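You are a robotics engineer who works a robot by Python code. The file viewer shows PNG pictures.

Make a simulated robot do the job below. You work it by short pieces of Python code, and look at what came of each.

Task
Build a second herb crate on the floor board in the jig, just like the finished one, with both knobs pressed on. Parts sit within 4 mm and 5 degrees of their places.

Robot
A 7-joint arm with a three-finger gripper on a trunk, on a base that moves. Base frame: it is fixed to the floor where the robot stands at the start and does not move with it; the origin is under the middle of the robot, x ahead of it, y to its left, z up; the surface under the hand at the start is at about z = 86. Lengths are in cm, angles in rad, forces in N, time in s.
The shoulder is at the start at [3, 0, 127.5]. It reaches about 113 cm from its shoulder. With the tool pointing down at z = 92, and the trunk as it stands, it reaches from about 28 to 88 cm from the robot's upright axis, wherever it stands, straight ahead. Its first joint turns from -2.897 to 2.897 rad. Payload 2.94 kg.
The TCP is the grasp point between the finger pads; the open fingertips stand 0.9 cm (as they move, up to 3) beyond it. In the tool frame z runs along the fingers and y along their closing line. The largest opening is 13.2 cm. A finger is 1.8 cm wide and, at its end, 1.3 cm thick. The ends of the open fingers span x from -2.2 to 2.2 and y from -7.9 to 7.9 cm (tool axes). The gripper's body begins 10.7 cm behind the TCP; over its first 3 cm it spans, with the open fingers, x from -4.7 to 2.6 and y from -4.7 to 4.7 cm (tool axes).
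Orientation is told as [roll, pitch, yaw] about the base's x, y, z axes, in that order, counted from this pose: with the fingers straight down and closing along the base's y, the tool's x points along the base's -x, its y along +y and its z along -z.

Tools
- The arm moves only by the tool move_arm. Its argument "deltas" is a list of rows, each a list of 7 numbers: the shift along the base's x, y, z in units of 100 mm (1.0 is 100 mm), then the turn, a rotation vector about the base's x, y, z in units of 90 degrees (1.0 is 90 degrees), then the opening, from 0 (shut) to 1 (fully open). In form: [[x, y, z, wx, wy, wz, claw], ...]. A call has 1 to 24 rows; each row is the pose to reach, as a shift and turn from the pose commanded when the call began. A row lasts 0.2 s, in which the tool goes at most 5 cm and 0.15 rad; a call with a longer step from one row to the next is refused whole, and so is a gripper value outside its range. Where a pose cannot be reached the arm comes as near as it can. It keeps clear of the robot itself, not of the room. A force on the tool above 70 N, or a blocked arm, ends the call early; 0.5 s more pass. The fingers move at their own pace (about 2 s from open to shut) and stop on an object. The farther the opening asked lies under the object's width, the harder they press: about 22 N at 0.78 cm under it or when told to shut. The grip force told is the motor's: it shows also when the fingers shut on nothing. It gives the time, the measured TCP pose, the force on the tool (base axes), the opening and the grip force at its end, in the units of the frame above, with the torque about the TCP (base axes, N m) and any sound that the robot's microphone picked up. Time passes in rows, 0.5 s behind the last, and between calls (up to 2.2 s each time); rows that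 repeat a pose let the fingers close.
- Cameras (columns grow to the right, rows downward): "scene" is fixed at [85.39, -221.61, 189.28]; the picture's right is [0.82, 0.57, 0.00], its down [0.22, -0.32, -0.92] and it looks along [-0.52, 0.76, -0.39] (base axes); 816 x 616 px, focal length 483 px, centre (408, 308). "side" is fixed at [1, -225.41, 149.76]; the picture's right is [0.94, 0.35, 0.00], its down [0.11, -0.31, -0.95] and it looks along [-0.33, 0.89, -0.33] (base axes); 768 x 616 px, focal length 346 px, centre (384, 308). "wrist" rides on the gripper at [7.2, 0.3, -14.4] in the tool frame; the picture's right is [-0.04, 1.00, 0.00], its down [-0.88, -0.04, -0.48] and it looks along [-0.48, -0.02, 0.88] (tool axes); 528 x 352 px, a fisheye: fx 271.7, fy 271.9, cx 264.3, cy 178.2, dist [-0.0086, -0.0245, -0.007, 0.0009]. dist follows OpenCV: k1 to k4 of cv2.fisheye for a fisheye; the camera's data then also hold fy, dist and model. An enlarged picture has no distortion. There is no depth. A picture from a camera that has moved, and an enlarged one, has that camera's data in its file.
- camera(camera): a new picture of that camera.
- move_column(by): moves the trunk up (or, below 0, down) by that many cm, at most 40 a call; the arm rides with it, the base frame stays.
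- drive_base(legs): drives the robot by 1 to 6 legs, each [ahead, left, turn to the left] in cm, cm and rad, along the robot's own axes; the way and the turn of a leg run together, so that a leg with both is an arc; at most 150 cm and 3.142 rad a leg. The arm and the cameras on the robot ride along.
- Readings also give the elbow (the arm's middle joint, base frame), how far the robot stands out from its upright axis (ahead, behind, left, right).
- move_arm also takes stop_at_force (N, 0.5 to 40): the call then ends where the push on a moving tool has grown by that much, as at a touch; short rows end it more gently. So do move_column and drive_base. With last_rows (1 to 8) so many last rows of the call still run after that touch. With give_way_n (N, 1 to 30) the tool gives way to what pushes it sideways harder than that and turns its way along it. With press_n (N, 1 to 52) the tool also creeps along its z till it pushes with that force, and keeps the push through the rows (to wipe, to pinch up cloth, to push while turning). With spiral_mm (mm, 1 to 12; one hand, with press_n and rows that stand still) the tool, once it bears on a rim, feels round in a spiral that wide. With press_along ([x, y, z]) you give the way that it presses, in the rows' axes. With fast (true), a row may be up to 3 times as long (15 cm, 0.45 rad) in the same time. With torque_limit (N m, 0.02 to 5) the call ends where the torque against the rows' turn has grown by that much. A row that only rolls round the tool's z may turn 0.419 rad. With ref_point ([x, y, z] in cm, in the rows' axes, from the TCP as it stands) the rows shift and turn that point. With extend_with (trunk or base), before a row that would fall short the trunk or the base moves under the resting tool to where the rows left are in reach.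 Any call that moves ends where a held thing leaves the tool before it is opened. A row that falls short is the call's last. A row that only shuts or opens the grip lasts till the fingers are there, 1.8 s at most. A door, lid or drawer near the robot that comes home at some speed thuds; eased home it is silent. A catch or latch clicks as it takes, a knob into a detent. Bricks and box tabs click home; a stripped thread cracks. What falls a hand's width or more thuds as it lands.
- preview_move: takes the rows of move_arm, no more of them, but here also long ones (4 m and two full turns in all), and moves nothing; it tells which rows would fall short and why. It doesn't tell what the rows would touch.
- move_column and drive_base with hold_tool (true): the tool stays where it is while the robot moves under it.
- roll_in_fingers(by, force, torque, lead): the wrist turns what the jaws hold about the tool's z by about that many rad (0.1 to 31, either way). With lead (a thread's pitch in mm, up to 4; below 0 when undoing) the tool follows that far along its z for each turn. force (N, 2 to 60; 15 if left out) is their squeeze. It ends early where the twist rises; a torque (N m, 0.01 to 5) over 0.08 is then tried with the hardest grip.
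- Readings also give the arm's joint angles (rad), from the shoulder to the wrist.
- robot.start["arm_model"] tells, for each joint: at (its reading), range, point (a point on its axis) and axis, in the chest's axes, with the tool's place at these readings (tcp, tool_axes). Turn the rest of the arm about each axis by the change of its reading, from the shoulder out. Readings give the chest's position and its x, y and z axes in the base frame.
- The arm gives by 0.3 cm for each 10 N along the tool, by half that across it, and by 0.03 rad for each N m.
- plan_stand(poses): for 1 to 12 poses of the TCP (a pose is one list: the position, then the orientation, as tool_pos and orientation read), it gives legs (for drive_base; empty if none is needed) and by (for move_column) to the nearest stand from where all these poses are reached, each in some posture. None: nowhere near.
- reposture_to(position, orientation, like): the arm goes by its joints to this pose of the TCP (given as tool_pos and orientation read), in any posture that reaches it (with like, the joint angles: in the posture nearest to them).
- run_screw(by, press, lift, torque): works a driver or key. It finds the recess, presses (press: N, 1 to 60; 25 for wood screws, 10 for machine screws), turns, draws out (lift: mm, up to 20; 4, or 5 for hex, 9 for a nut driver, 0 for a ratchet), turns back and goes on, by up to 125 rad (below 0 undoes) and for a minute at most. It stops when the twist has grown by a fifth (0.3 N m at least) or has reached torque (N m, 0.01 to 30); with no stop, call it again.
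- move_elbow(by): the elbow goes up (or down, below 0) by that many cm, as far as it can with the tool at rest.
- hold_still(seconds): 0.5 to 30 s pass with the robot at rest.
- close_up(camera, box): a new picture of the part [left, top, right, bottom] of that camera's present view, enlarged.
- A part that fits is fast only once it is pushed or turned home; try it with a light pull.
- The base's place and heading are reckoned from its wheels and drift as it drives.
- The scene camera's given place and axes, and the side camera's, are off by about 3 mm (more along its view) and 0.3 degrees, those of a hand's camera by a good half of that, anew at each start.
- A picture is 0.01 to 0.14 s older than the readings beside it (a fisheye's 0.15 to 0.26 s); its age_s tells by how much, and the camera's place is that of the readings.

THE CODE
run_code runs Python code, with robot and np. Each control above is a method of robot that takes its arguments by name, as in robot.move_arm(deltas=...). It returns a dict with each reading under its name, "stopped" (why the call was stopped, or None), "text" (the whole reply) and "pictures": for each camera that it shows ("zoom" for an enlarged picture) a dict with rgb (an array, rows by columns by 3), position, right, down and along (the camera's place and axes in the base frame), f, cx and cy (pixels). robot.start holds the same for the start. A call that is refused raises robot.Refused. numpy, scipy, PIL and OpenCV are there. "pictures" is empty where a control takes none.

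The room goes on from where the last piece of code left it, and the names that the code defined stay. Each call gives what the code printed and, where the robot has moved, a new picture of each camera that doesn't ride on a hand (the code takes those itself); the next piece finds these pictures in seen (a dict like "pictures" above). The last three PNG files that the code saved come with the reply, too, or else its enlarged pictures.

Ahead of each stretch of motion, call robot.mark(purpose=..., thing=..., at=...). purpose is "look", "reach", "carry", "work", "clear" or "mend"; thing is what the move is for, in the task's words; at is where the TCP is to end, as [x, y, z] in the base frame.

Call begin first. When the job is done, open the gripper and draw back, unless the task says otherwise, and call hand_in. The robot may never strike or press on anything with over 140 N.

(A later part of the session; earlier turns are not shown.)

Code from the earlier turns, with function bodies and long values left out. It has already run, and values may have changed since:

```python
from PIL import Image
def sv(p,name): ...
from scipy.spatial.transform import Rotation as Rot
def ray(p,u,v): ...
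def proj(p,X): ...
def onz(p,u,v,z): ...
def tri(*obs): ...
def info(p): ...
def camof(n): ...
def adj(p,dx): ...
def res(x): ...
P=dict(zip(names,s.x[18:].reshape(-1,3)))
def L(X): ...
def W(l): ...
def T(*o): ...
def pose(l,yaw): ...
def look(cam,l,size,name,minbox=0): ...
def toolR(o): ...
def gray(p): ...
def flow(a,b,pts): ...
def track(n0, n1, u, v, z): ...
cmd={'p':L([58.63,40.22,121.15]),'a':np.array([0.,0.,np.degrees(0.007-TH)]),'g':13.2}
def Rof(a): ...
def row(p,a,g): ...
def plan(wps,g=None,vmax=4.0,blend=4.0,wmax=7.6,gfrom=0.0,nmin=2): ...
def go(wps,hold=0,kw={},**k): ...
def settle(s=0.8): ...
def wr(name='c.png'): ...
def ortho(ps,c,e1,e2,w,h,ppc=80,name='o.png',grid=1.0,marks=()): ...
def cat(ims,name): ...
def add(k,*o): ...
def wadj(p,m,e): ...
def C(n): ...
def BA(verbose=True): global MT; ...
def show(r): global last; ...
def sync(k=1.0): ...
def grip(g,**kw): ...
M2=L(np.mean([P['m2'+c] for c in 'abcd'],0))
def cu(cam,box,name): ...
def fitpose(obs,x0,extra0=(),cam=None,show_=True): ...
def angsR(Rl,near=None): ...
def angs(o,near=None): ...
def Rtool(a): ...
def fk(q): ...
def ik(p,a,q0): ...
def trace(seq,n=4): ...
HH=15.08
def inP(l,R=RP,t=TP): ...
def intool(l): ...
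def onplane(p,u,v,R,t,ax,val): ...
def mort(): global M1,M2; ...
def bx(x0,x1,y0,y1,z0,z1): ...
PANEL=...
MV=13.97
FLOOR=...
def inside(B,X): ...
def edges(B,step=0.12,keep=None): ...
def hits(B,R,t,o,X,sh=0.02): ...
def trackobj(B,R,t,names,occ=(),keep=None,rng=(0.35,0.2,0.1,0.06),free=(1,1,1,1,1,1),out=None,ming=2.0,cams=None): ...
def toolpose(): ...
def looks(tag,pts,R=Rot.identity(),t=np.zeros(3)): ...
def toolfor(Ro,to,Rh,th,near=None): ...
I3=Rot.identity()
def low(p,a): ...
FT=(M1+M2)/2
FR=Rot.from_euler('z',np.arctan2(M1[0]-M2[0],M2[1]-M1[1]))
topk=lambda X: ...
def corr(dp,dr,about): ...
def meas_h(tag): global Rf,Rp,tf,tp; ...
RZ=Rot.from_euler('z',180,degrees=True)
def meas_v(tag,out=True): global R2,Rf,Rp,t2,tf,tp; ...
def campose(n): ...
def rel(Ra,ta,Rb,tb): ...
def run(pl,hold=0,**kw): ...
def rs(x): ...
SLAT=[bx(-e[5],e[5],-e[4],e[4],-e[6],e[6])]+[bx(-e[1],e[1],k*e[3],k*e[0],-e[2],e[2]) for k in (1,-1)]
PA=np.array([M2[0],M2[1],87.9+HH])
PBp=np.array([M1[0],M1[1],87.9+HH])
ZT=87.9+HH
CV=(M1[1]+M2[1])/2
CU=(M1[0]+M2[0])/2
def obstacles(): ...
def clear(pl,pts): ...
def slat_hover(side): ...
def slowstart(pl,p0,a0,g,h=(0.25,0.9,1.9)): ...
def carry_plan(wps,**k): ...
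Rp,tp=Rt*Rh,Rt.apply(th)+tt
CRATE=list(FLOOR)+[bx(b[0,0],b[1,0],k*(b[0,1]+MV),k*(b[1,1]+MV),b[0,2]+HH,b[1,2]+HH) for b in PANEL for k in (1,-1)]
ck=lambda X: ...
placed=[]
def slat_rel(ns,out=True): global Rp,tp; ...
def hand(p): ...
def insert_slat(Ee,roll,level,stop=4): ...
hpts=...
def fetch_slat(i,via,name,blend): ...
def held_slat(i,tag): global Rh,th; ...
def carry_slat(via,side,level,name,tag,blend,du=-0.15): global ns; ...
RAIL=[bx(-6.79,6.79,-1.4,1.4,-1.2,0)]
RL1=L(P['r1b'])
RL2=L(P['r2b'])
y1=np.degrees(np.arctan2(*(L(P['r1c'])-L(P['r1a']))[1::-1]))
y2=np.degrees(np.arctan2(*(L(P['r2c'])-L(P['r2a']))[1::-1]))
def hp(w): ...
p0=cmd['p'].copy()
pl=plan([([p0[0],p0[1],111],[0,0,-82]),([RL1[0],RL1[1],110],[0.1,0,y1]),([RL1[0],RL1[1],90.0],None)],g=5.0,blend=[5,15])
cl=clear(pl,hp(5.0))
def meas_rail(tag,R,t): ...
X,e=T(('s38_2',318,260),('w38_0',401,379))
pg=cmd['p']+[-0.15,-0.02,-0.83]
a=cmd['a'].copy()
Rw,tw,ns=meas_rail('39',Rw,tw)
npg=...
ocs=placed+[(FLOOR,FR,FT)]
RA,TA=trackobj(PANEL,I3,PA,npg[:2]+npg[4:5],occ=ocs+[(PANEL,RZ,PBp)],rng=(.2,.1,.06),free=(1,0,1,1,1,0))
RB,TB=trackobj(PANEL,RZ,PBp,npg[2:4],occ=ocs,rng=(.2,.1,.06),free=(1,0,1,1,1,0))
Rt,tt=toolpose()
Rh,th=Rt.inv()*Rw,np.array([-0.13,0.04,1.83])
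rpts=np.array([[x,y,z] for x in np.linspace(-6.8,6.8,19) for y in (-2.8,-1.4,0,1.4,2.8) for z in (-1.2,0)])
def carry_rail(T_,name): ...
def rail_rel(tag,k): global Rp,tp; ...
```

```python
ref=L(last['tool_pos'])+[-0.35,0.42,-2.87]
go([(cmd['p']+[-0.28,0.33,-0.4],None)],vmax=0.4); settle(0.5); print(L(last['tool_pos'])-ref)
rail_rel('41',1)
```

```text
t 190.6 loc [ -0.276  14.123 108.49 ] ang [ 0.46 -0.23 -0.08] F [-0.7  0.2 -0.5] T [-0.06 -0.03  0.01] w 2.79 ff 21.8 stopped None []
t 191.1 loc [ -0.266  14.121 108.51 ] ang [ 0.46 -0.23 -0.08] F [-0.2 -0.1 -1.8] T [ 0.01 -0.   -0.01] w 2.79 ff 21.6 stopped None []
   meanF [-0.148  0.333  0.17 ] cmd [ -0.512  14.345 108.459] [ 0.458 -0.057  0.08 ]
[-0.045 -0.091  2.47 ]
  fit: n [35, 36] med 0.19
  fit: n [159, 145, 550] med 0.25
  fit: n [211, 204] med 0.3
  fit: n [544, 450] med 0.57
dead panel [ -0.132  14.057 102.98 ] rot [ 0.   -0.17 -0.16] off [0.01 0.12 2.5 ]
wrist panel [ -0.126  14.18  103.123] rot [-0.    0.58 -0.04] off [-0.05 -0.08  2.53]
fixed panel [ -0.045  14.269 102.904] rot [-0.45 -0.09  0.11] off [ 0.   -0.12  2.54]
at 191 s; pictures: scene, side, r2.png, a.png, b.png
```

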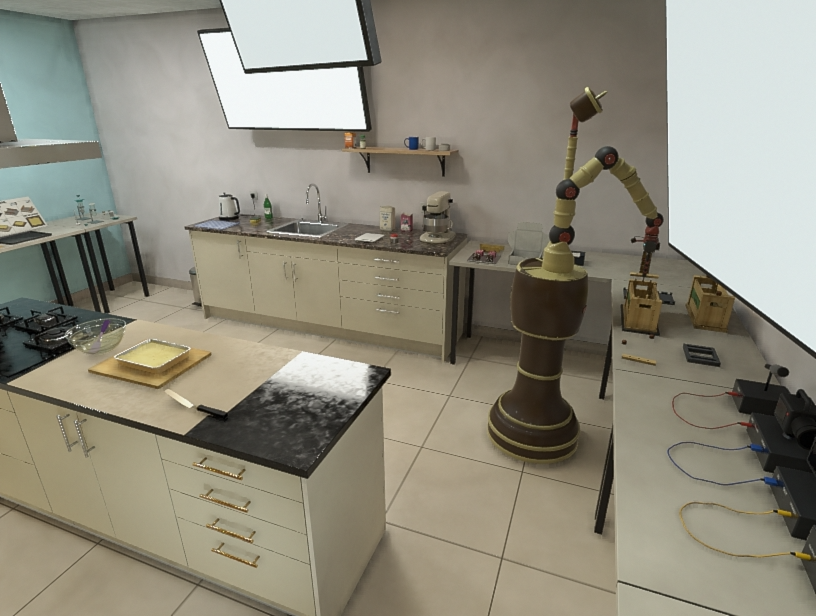

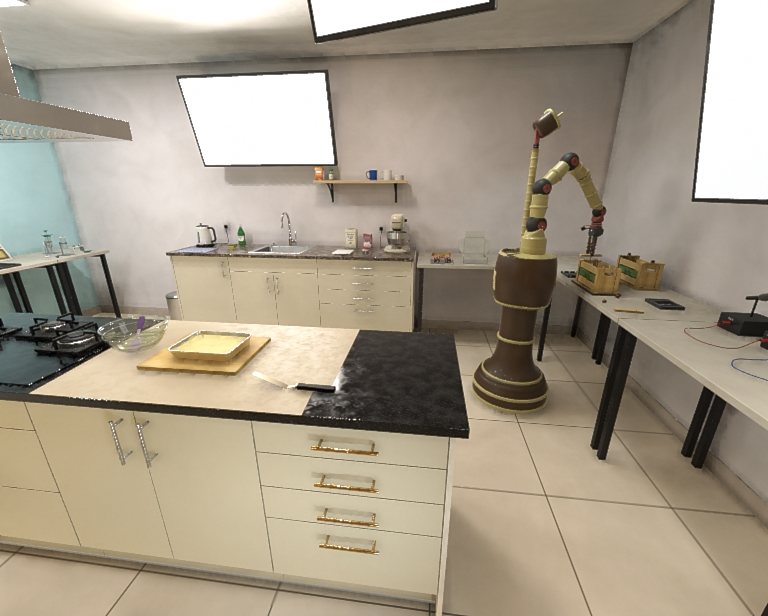

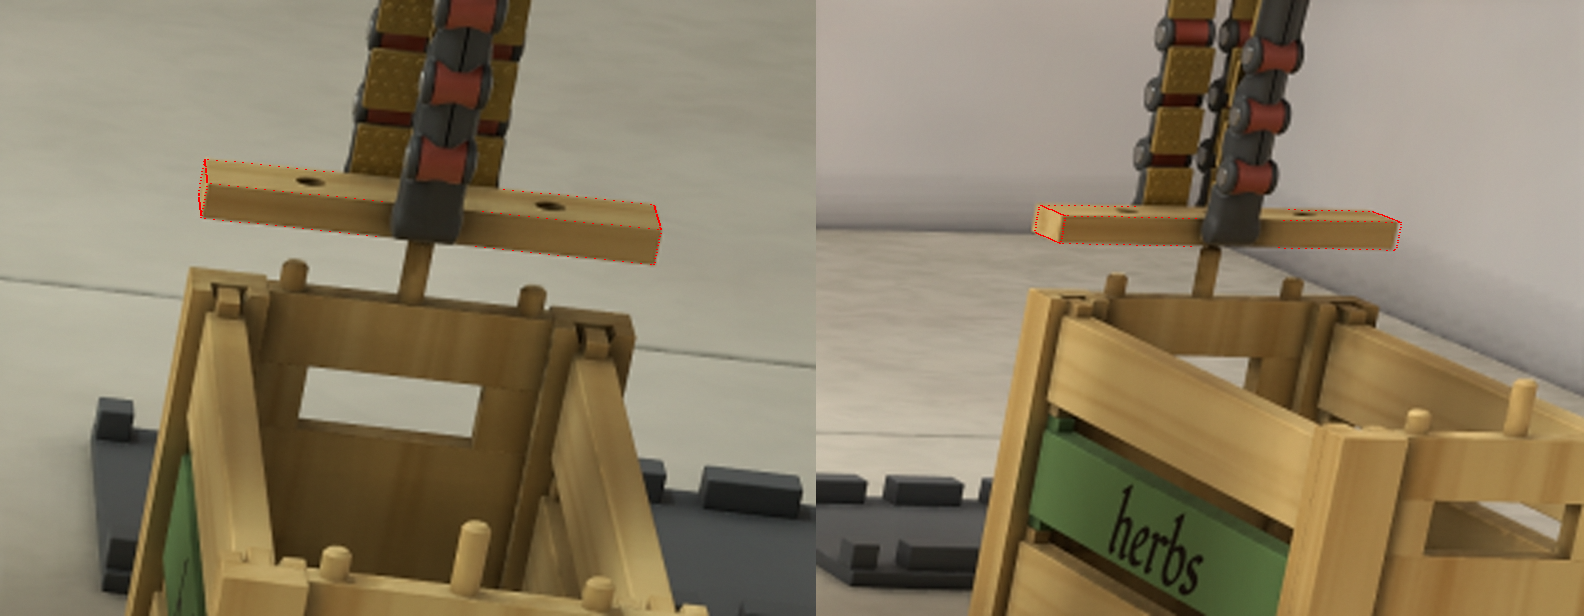

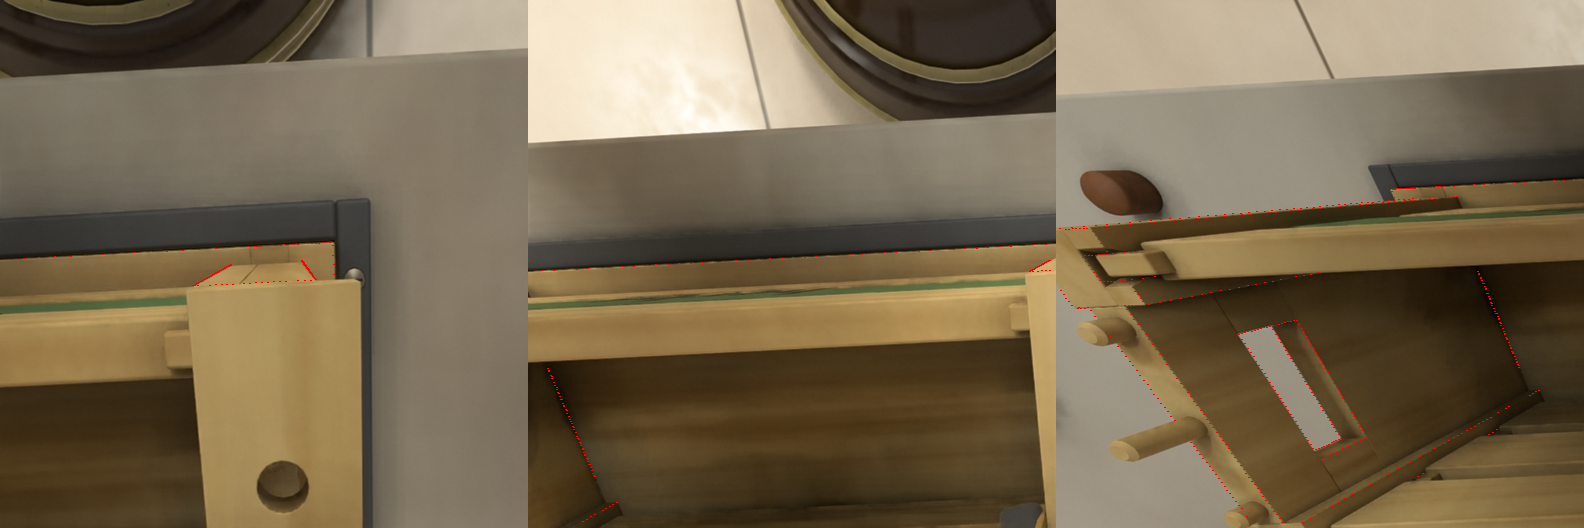

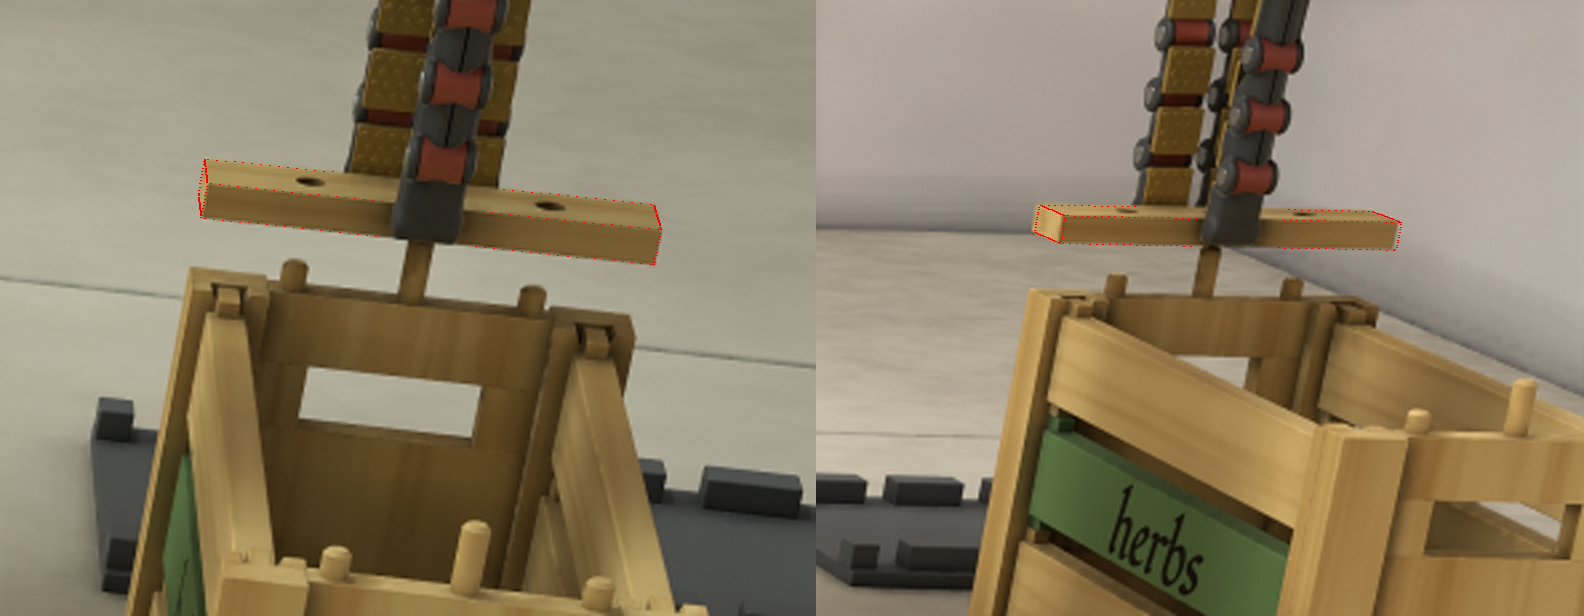

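```python
p0=cmd['p'].copy(); z0=L(last['tool_pos'])[2]
go([(p0+[0.04,0.05,-0.3],None),(p0+[0.06,0.03,-2.75],None)],vmax=0.3,blend=.2,kw=dict(stop_at_force=5)); print('left',2.53+L(last['tool_pos'])[2]-z0)
n_=looks('42',[('side',[0,14,102],12),('wrist',[-2,14,104.2],10)]); cat(n_,'a.png')
```

```text
t 192.4 loc [ -0.29   14.414 108.33 ] ang [ 0.46 -0.23 -0.08] F [ 0.5 -0.4  0.4] T [-0.04 -0.02  0.01] w 2.79 ff 22.3 stopped stopped in row 4: the force on the tool changed by as much as was asked; the commanded pose now lies on the row's line, as far along as the tool got []
left 2.3499999999999943
at 192 s; pictures: scene, side, a.png
```

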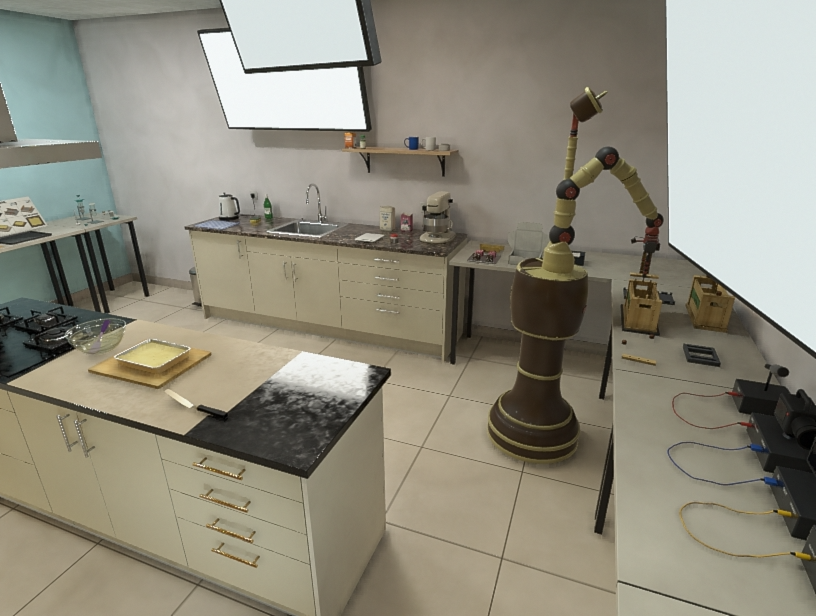

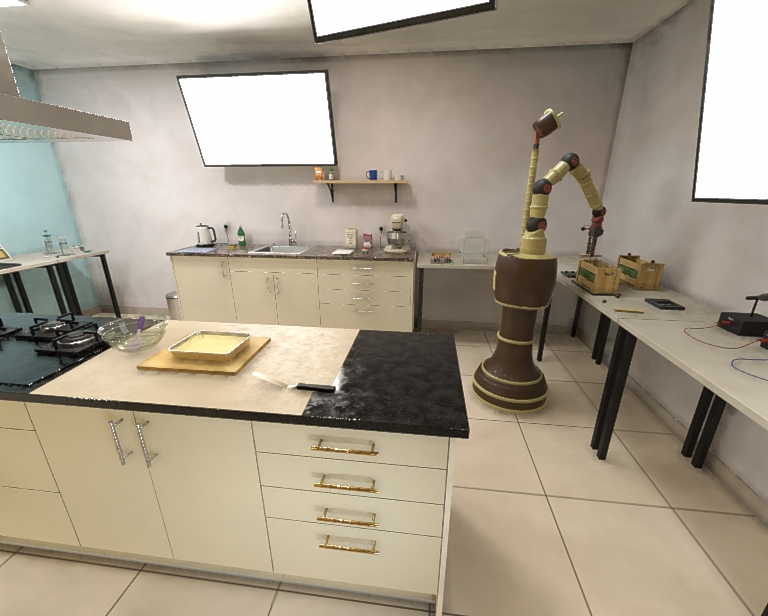

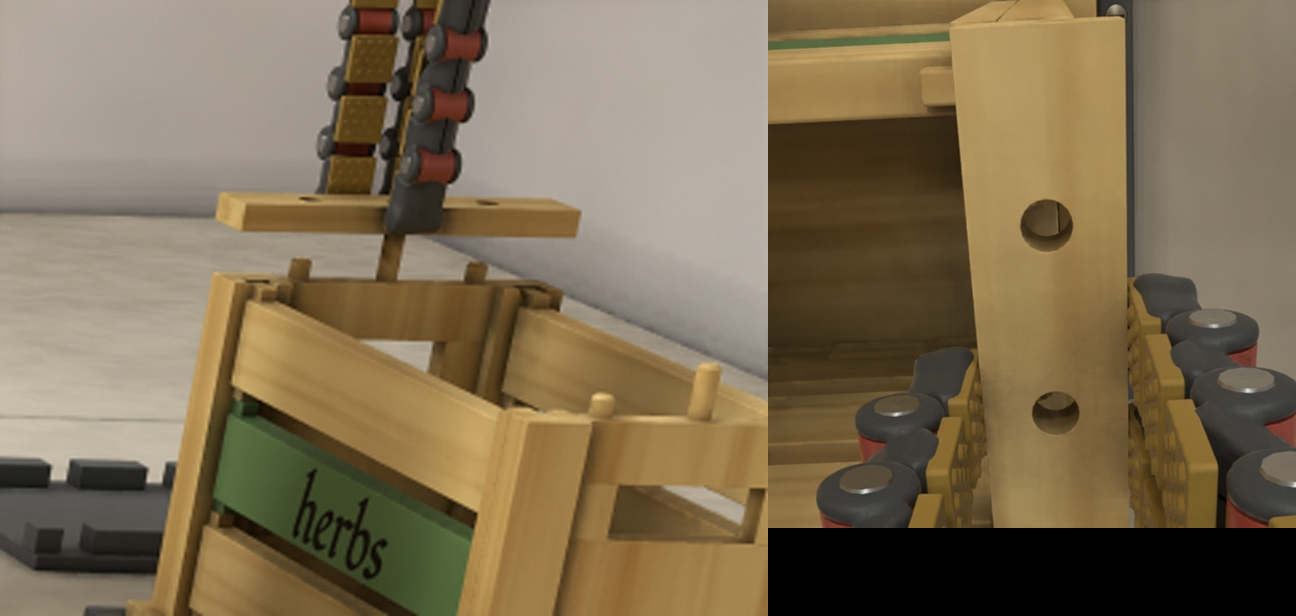

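```python
settle(0.5)
rail_rel('43',1)
n_=looks('43h',[('wrist',[-3.6,0,0],4),('wrist',[-6.8,0,0],5)],Rp,tp); cat(n_,'c.png')
p=C('w42_1'); print('body edge',L(onz(p,1058-768,215,ZT))-[0,.6,0],'hole',L(onz(p,1046.5-768,225,tp[2])))
```

```text
t 192.9 loc [ -0.326  14.392 108.34 ] ang [ 0.46 -0.23 -0.08] F [-0.3  1.9 -0.2] T [-0.   -0.02  0.04] w 2.79 ff 21.9 stopped None []
   meanF [ 0.206 -0.346 -0.29 ] cmd [ -0.473  14.397 108.329] [ 0.458 -0.057  0.08 ]
  fit: n [78, 89] med 0.22
  fit: n [176, 10, 180, 581] med 0.29
  fit: n [221, 212] med 0.39
  fit: n [545, 449] med 0.58
dead panel [ -0.132  14.057 102.98 ] rot [ 0.   -0.17 -0.16] off [-0.05  0.39  2.33]
wrist panel [ -0.215  13.962 103.148] rot [ 0.   -0.91 -0.16] off [0.   0.41 2.1 ]
fixed panel [ -0.045  14.269 102.905] rot [-0.38 -0.1   0.  ] off [ 0.01 -0.02  2.33]
body edge [ -3.152  14.003 102.98 ] hole [ -3.794  14.407 106.511]
at 193 s; pictures: scene, side, r2.png, b.png, c.png
```

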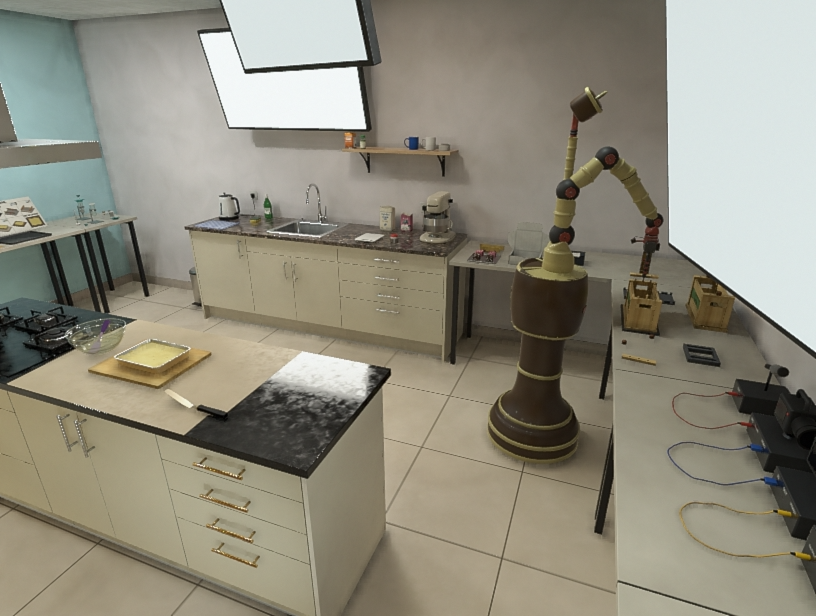

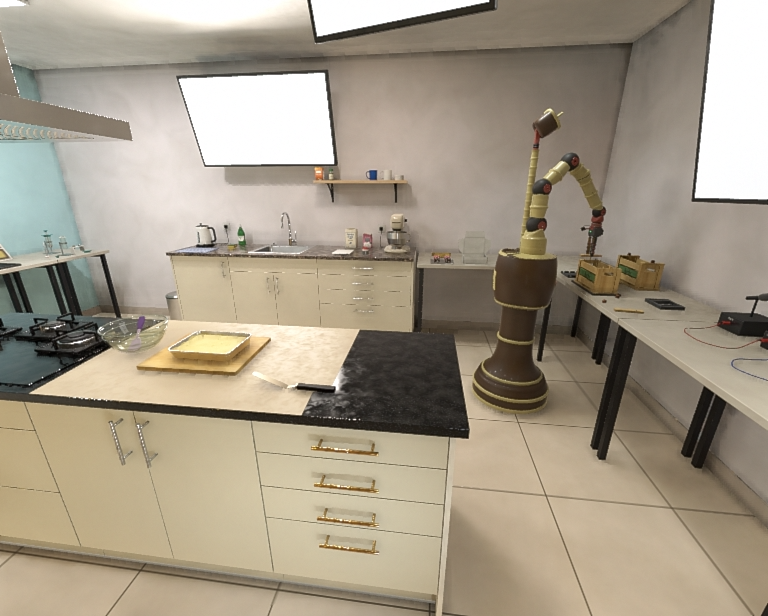

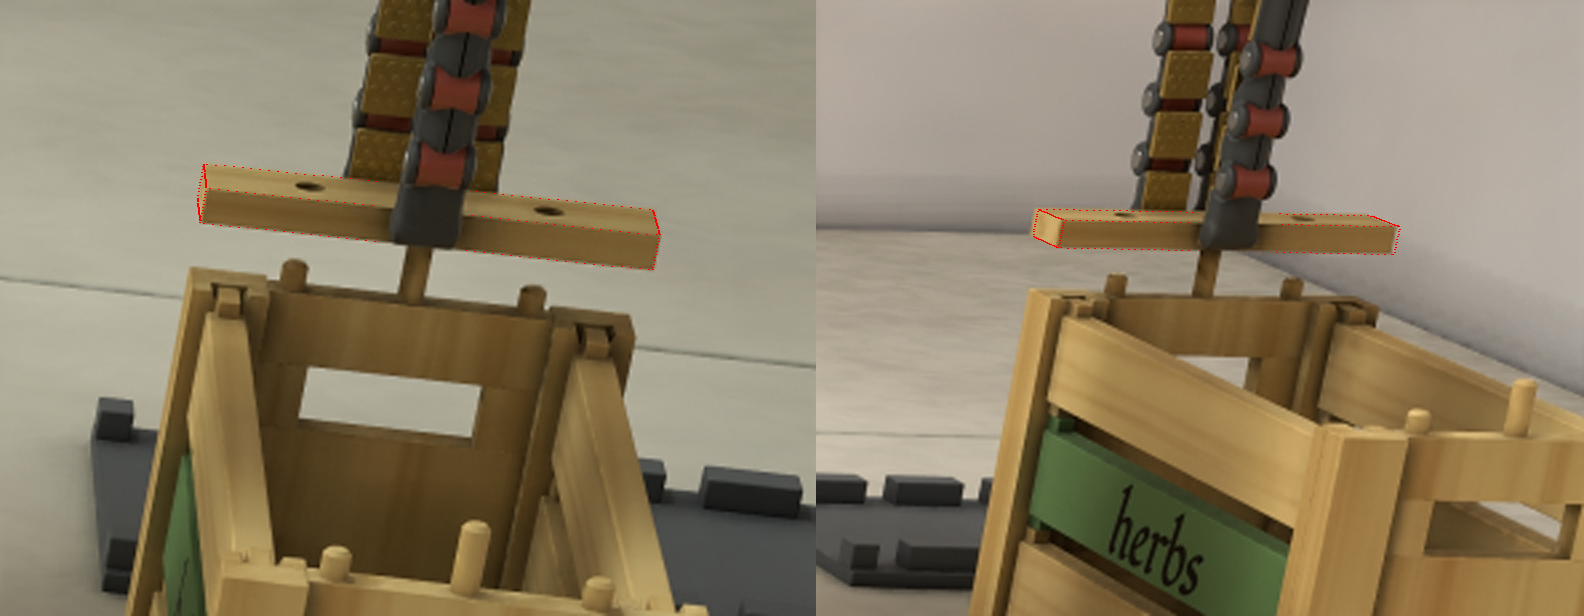

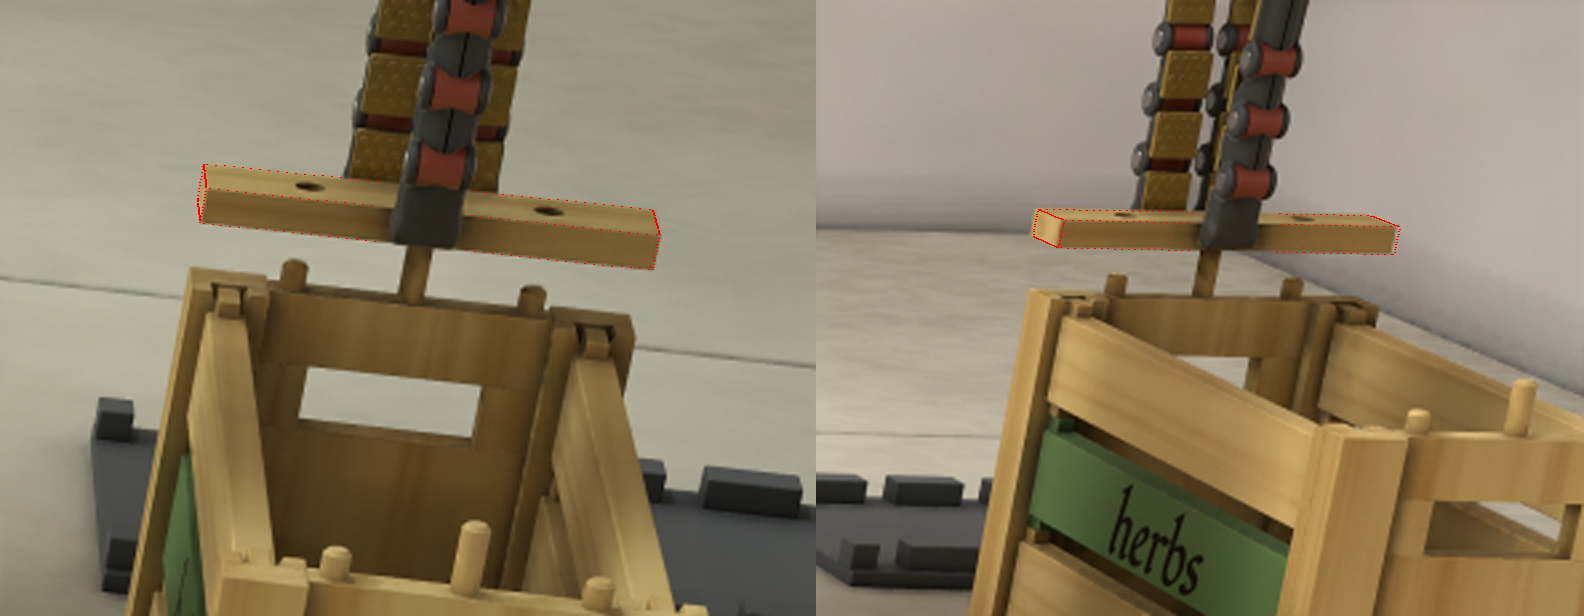

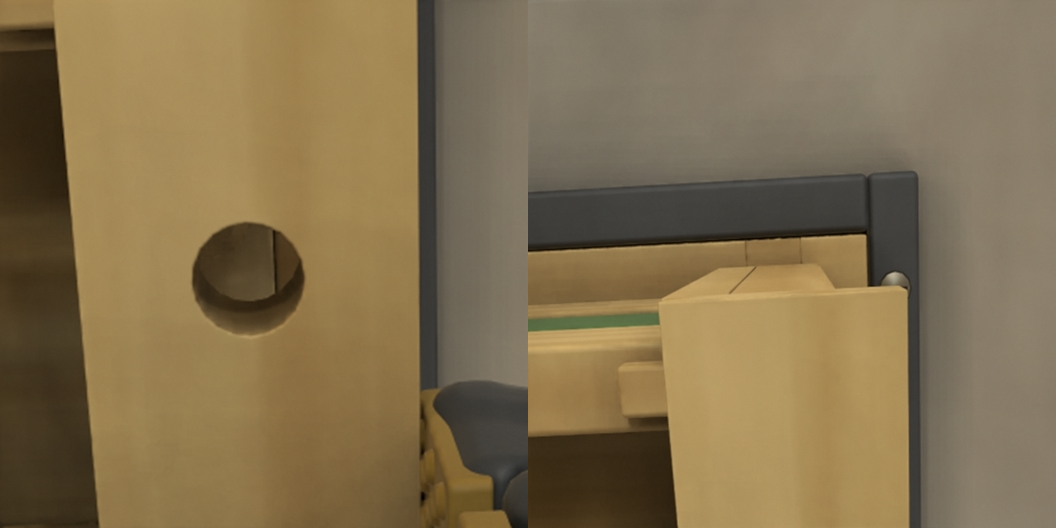

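```python
z0=L(last['tool_pos'])[2]
go([(cmd['p']+[0,-0.38,0.03],None)],vmax=0.4)
ev=L(last['tool_pos'])[1]-14.0; print(ev)
if abs(ev)<0.15:
    go([(cmd['p']+[0.03,0,-2.6],None)],vmax=0.3,kw=dict(stop_at_force=5)); print('left',2.3+L(last['tool_pos'])[2]-z0)
n_=looks('44',[('side',[0,14,102],12),('wrist',[-2,14,104.2],10)]); cat(n_,'a.png')
```

```text
t 193.6 loc [ -0.42   14.167 108.29 ] ang [ 0.46 -0.23 -0.08] F [ 0.7 -0.2  0. ] T [-0.04  0.01 -0.04] w 2.79 ff 22.3 stopped None []
0.16735977713962313
at 194 s; pictures: scene, side, a.png
```

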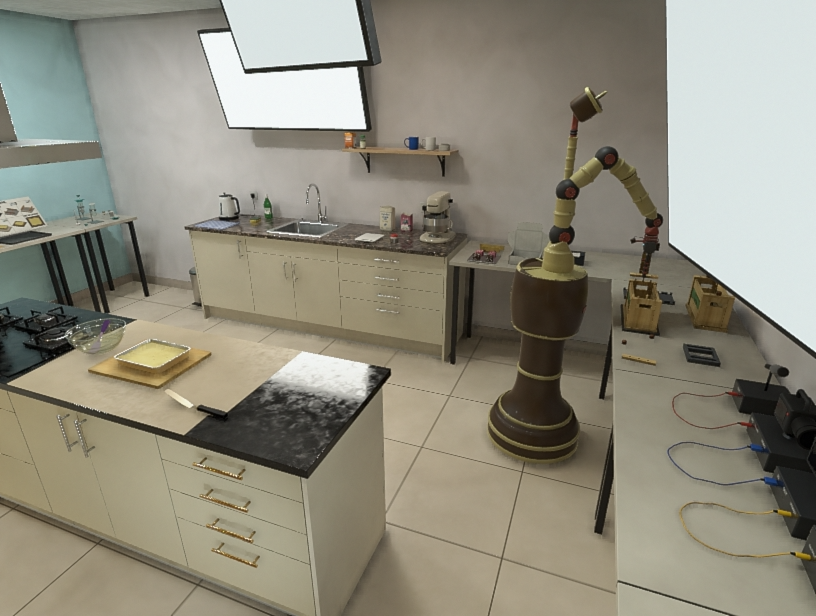

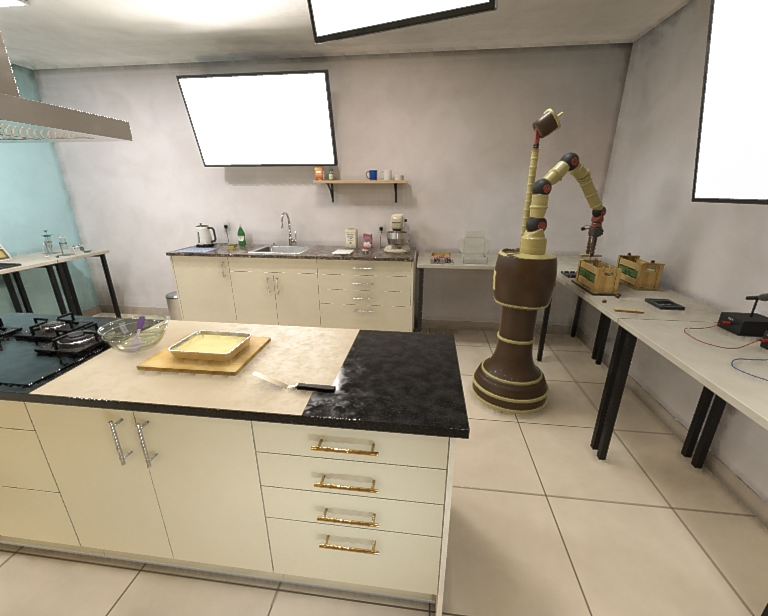

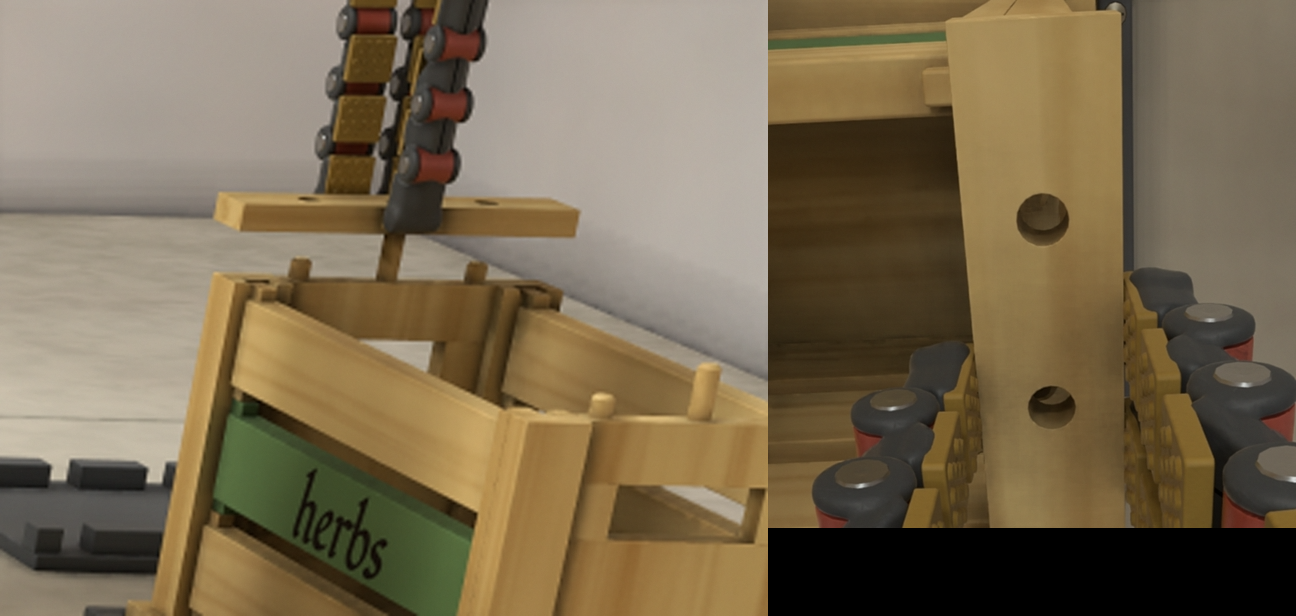

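```python
p0=cmd['p'].copy(); a=cmd['a'].copy()
pl=[(p0+[0.08,-0.04,-z],a,0) for z in (0.04,0.12,0.25,0.45,0.7,1.0,1.3,1.55,1.8,2.05,2.25,2.4,2.55)]
run(pl,stop_at_force=5); print('left',2.3+L(last['tool_pos'])[2]-z0)
n_=looks('45',[('side',[0,14,102],12),('wrist',[-2,14,104.2],10)]); cat(n_,'a.png')
```

```text
t 196.9 loc [ -0.341  14.108 105.94 ] ang [ 0.46 -0.12 -0.08] F [-0.3  0.1 -0.2] T [0.01 0.04 0.  ] w 2.79 ff 21.7 stopped stopped in row 13: the force on the tool changed by as much as was asked; the commanded pose now lies on the row's line, as far along as the tool got []
left -0.10000000000000853
at 197 s; pictures: scene, side, a.png
```

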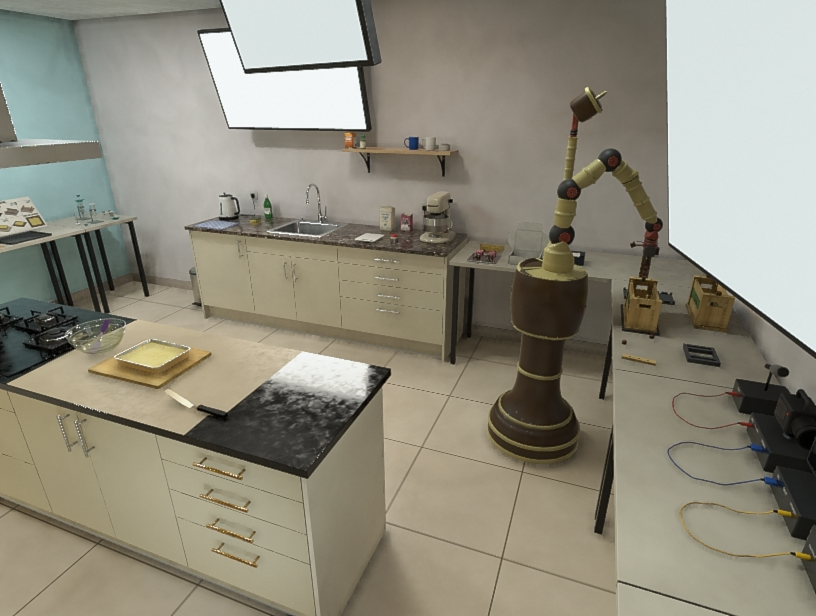

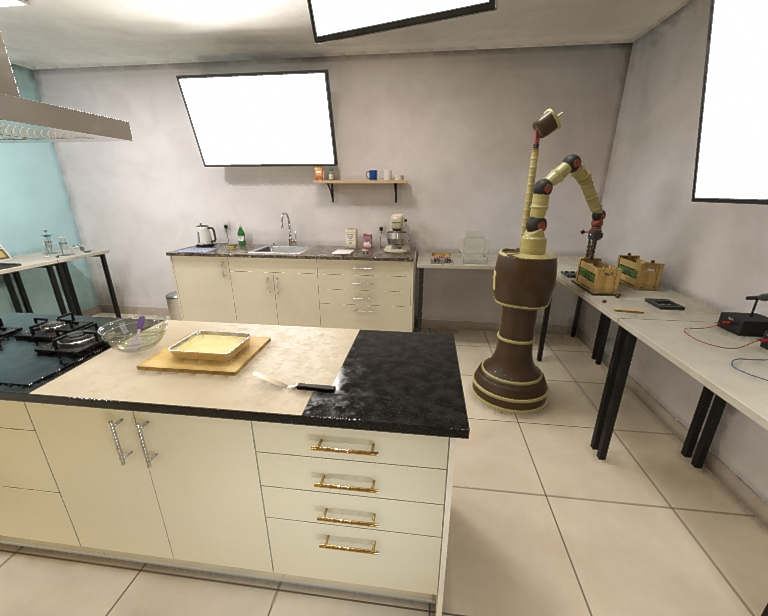

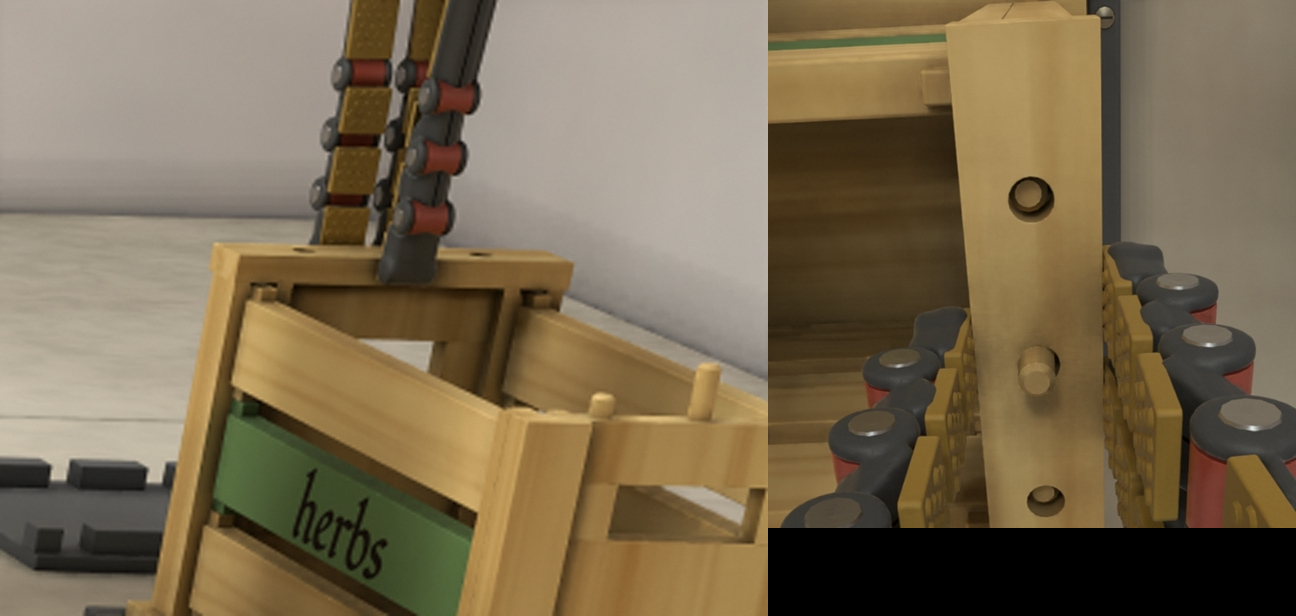

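```python
_ob=obstacles
rails=[M2[1]]
def obstacles(): return np.array(list(_ob())+[bx(CU-6.8,CU+6.8,v-1.4,v+1.4,ZT,ZT+1.2) for v in rails]+[bx(CU+k*4.9,CU+k*6.1,-13,13,88,ZT) for k in (1,-1)])
p0=cmd['p'].copy()
robot.mark(purpose='clear',thing='first top rail',at=list(W([p0[0],p0[1],111])))
pl=plan([([p0[0],p0[1],111],None),([RL2[0],RL2[1],110.5],[0.1,0,y2]),([RL2[0],RL2[1],90.0],None)],g=5.0,blend=[2.2,16]); cl=clear(pl,hp(5.0)); print(len(pl),cl); assert min(cl)>1.0
grip(5.0)
robot.mark(purpose='reach',thing='second top rail',at=list(W([RL2[0],RL2[1],89.15])))
run(pl); settle()
Rw,tw,ns=meas_rail('46',Rot.from_euler('z',y2,degrees=True),RL2)
Image.open('a.png').save('a1.png')
```

```text
22 [1.0, 2.6, 2.9, 4.6, 5.3, 5.2, 4.8, 2.8, 3.5, 2.7, 4.6, 8.1, 11.5, 15.2, 18.8, 22.0, 24.4, 26.1, 26.6, 26.6, 26.6, 26.6]
Traceback (most recent call last):
  File "code67", line 6, in <module>
    pl=plan([([p0[0],p0[1],111],None),([RL2[0],RL2[1],110.5],[0.1,0,y2]),([RL2[0],RL2[1],90.0],None)],g=5.0,blend=[2.2,16]); cl=clear(pl,hp(5.0)); print(len(pl),cl); assert min(cl)>1.0
                                                                                                                                                                             ^^^^^^^^^^^
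AssertionError
at 197 s; pictures: none, as the robot has not moved
```

```python
grip(5.0)
robot.mark(purpose='reach',thing='second top rail',at=list(W([RL2[0],RL2[1],89.15])))
run(pl); settle()
Rw,tw,ns=meas_rail('46',Rot.from_euler('z',y2,degrees=True),RL2)
Image.open('a.png').save('a1.png')
```

```text
t 197.9 loc [ -0.25   13.973 106.17 ] ang [ 0.17  0.06 -0.19] F [-0.6  0.5  0.4] T [0. 0. 0.] w 5.0 ff 0.1 stopped None []
t 203.5 loc [ -2.396 -47.028  90.07 ] ang [ 0.49 -0.19 -8.9 ] F [-1.1 -0.   0.3] T [-0.03 -0.    0.01] w 5.0 ff 0.0 stopped None []
t 204.3 loc [ -2.315 -47.078  90.05 ] ang [ 0.49 -0.19 -8.9 ] F [0.8 0.2 0.2] T [ 0.01 -0.03  0.01] w 5.0 ff 0.1 stopped None []
   meanF [0.03  0.127 0.04 ] cmd [ -2.398 -47.185  90.   ] [ 0.1    0.    -8.726]
  fit: n [80, 90] med 0.27
wrist [ 0.     0.    -8.386] [ -2.401 -47.2    87.249] [ 0.071 -0.159  2.8  ]
  fit: n [212, 216] med 0.51
fixed [ 0.     0.    -8.531] [ -2.391 -47.268  87.365] [ 0.05  -0.224  2.683]
at 204 s; pictures: scene, side, a.png, b.png, a1.png
```

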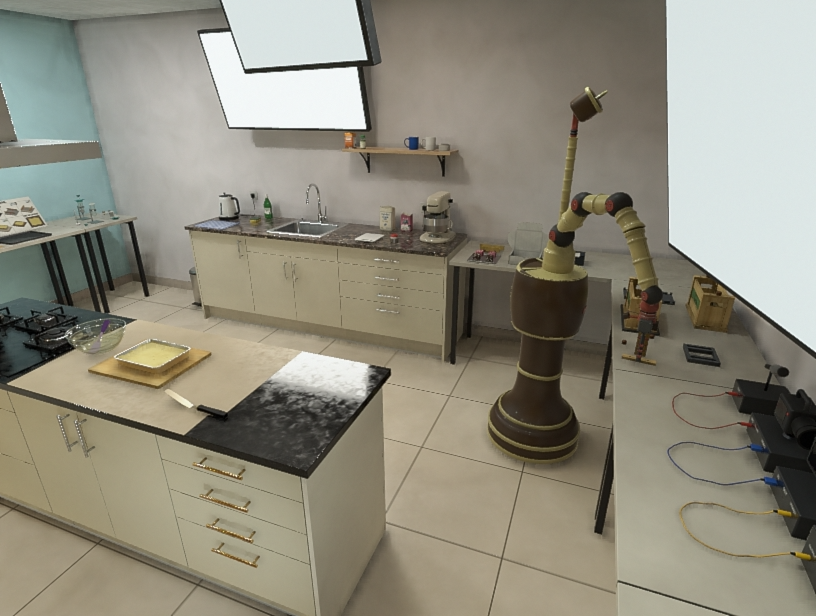

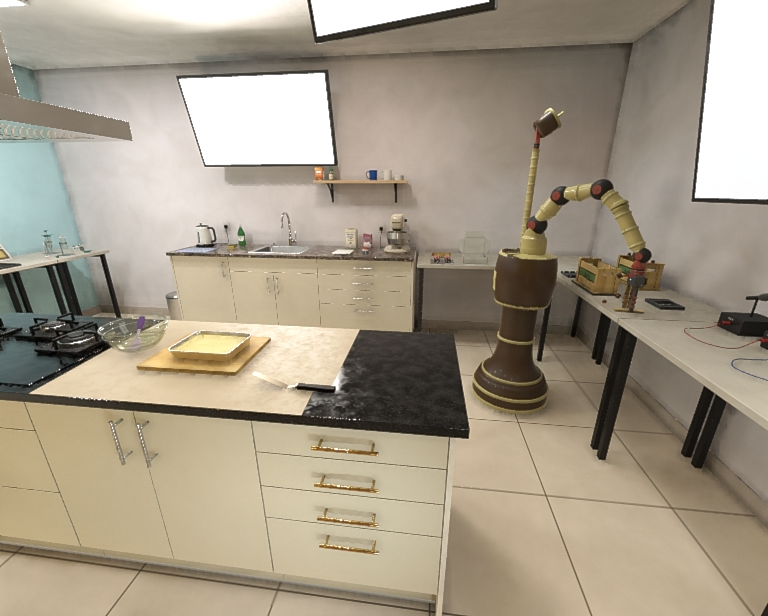

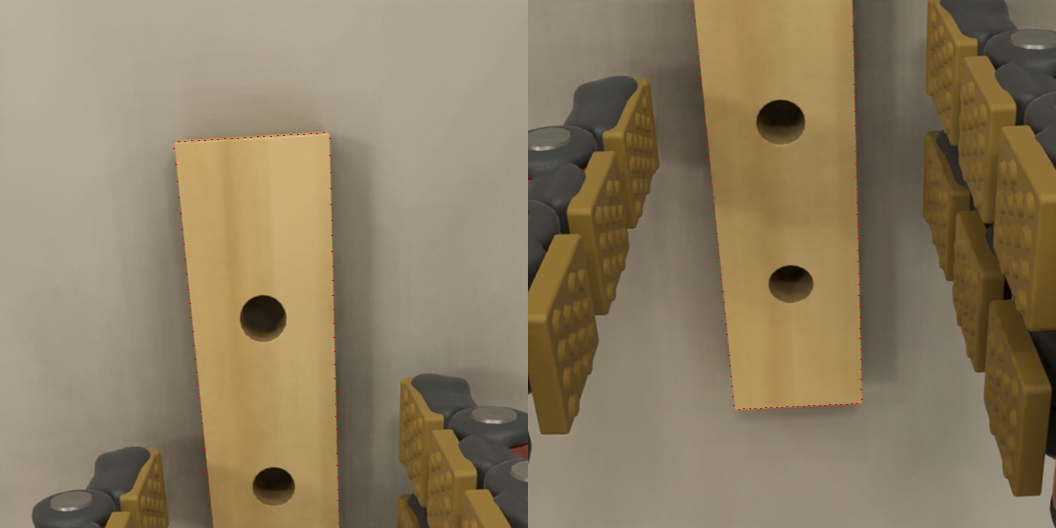

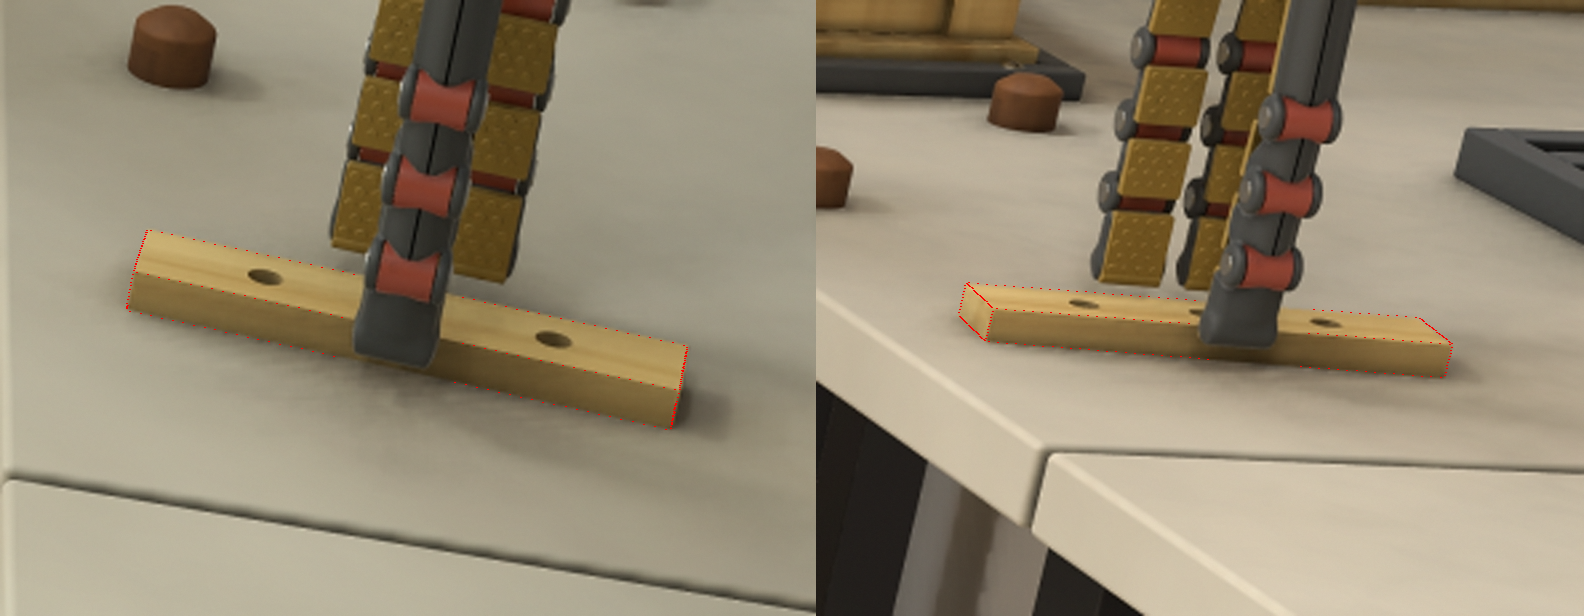

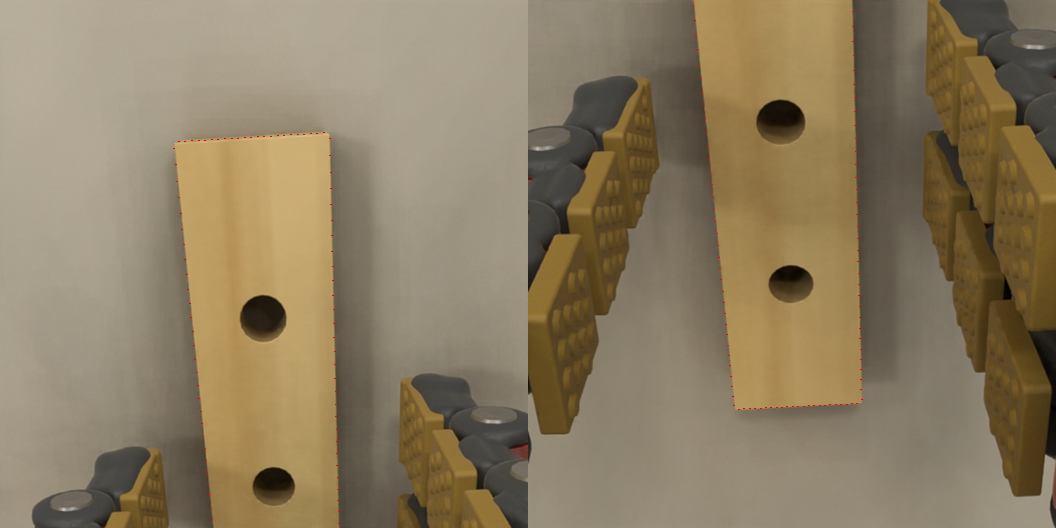

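```python
pg=cmd['p']+[0,-0.05,-0.85]; a=cmd['a']+[-0.1,0,0.3]
run(plan([(pg,a)],vmax=0.6)+[(pg,a,5.0),(pg,a,0)]); assert 2.5<last['grip_width']<3
Rw,tw,ns=meas_rail('47',Rw,tw)
Rt,tt=toolpose(); Rh,th=Rt.inv()*Rw,intool(tw); th[1]=0.03; th[2]=(th[2]+tt[2]-87.33)/2; print(th)
carry_rail([-0.13,-13.89],'second top rail'); rail_rel('48',-1)
n_=looks('48h',[('wrist',[-3.6,0,0],4),('wrist',[-6.8,0,0],5)],Rp,tp); cat(n_,'c.png')
```

```text
t 206.4 loc [ -2.402 -47.273  89.29 ] ang [ 0.26 -0.21 -8.33] F [ 0.8 -0.6  0.2] T [0.03 0.02 0.  ] w 2.77 ff 21.4 stopped None []
  fit: n [66, 68] med 0.2
wrist [ 0.     0.    -8.391] [ -2.387 -47.104  87.436] [0.015 0.16  1.855]
  fit: n [206, 205] med 0.36
fixed [ 0.     0.    -8.661] [ -2.396 -46.995  87.249] [0.04  0.266 2.043]
[0.015 0.03  1.907]
19 [28.3, 28.3, 28.3, 28.3, 28.3, 28.3, 27.7, 26.5, 24.5, 21.9, 19.0, 15.8, 12.7, 9.7, 6.6, 4.1, 3.4, 1.5, 0.7]
t 211.4 loc [ -0.167 -13.964 109.11 ] ang [0.23 0.11 0.04] F [-0.1 -0.3 -0.5] T [-0.01  0.02  0.01] w 2.77 ff 21.8 stopped None []
t 212.4 loc [ -0.157 -13.966 109.12 ] ang [0.23 0.11 0.04] F [ 0.8 -0.7 -0.6] T [0.03 0.   0.04] w 2.77 ff 22.2 stopped None []
   meanF [-0.038 -0.032 -0.15 ] cmd [ -0.12  -13.93  108.937] [ 0.287 -0.172  0.062]
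  fit: n [67, 73] med 0.15
  fit: n [131, 120, 491] med 0.37
  fit: n [205, 203] med 0.31
  fit: n [552, 600] med 0.45
dead panel [ -0.112 -13.879 102.98 ] rot [-0.06  0.29 -0.03] off [-0.07 -0.05  3.03]
wrist panel [ -0.161 -14.077 103.01 ] rot [-0.06 -0.21  0.12] off [0.03 0.16 2.85]
fixed panel [ -0.1   -13.831 102.963] rot [ 0.09  0.26 -0.31] off [0.07 0.03 2.83]
at 212 s; pictures: scene, side, a.png, b.png, c.png
```

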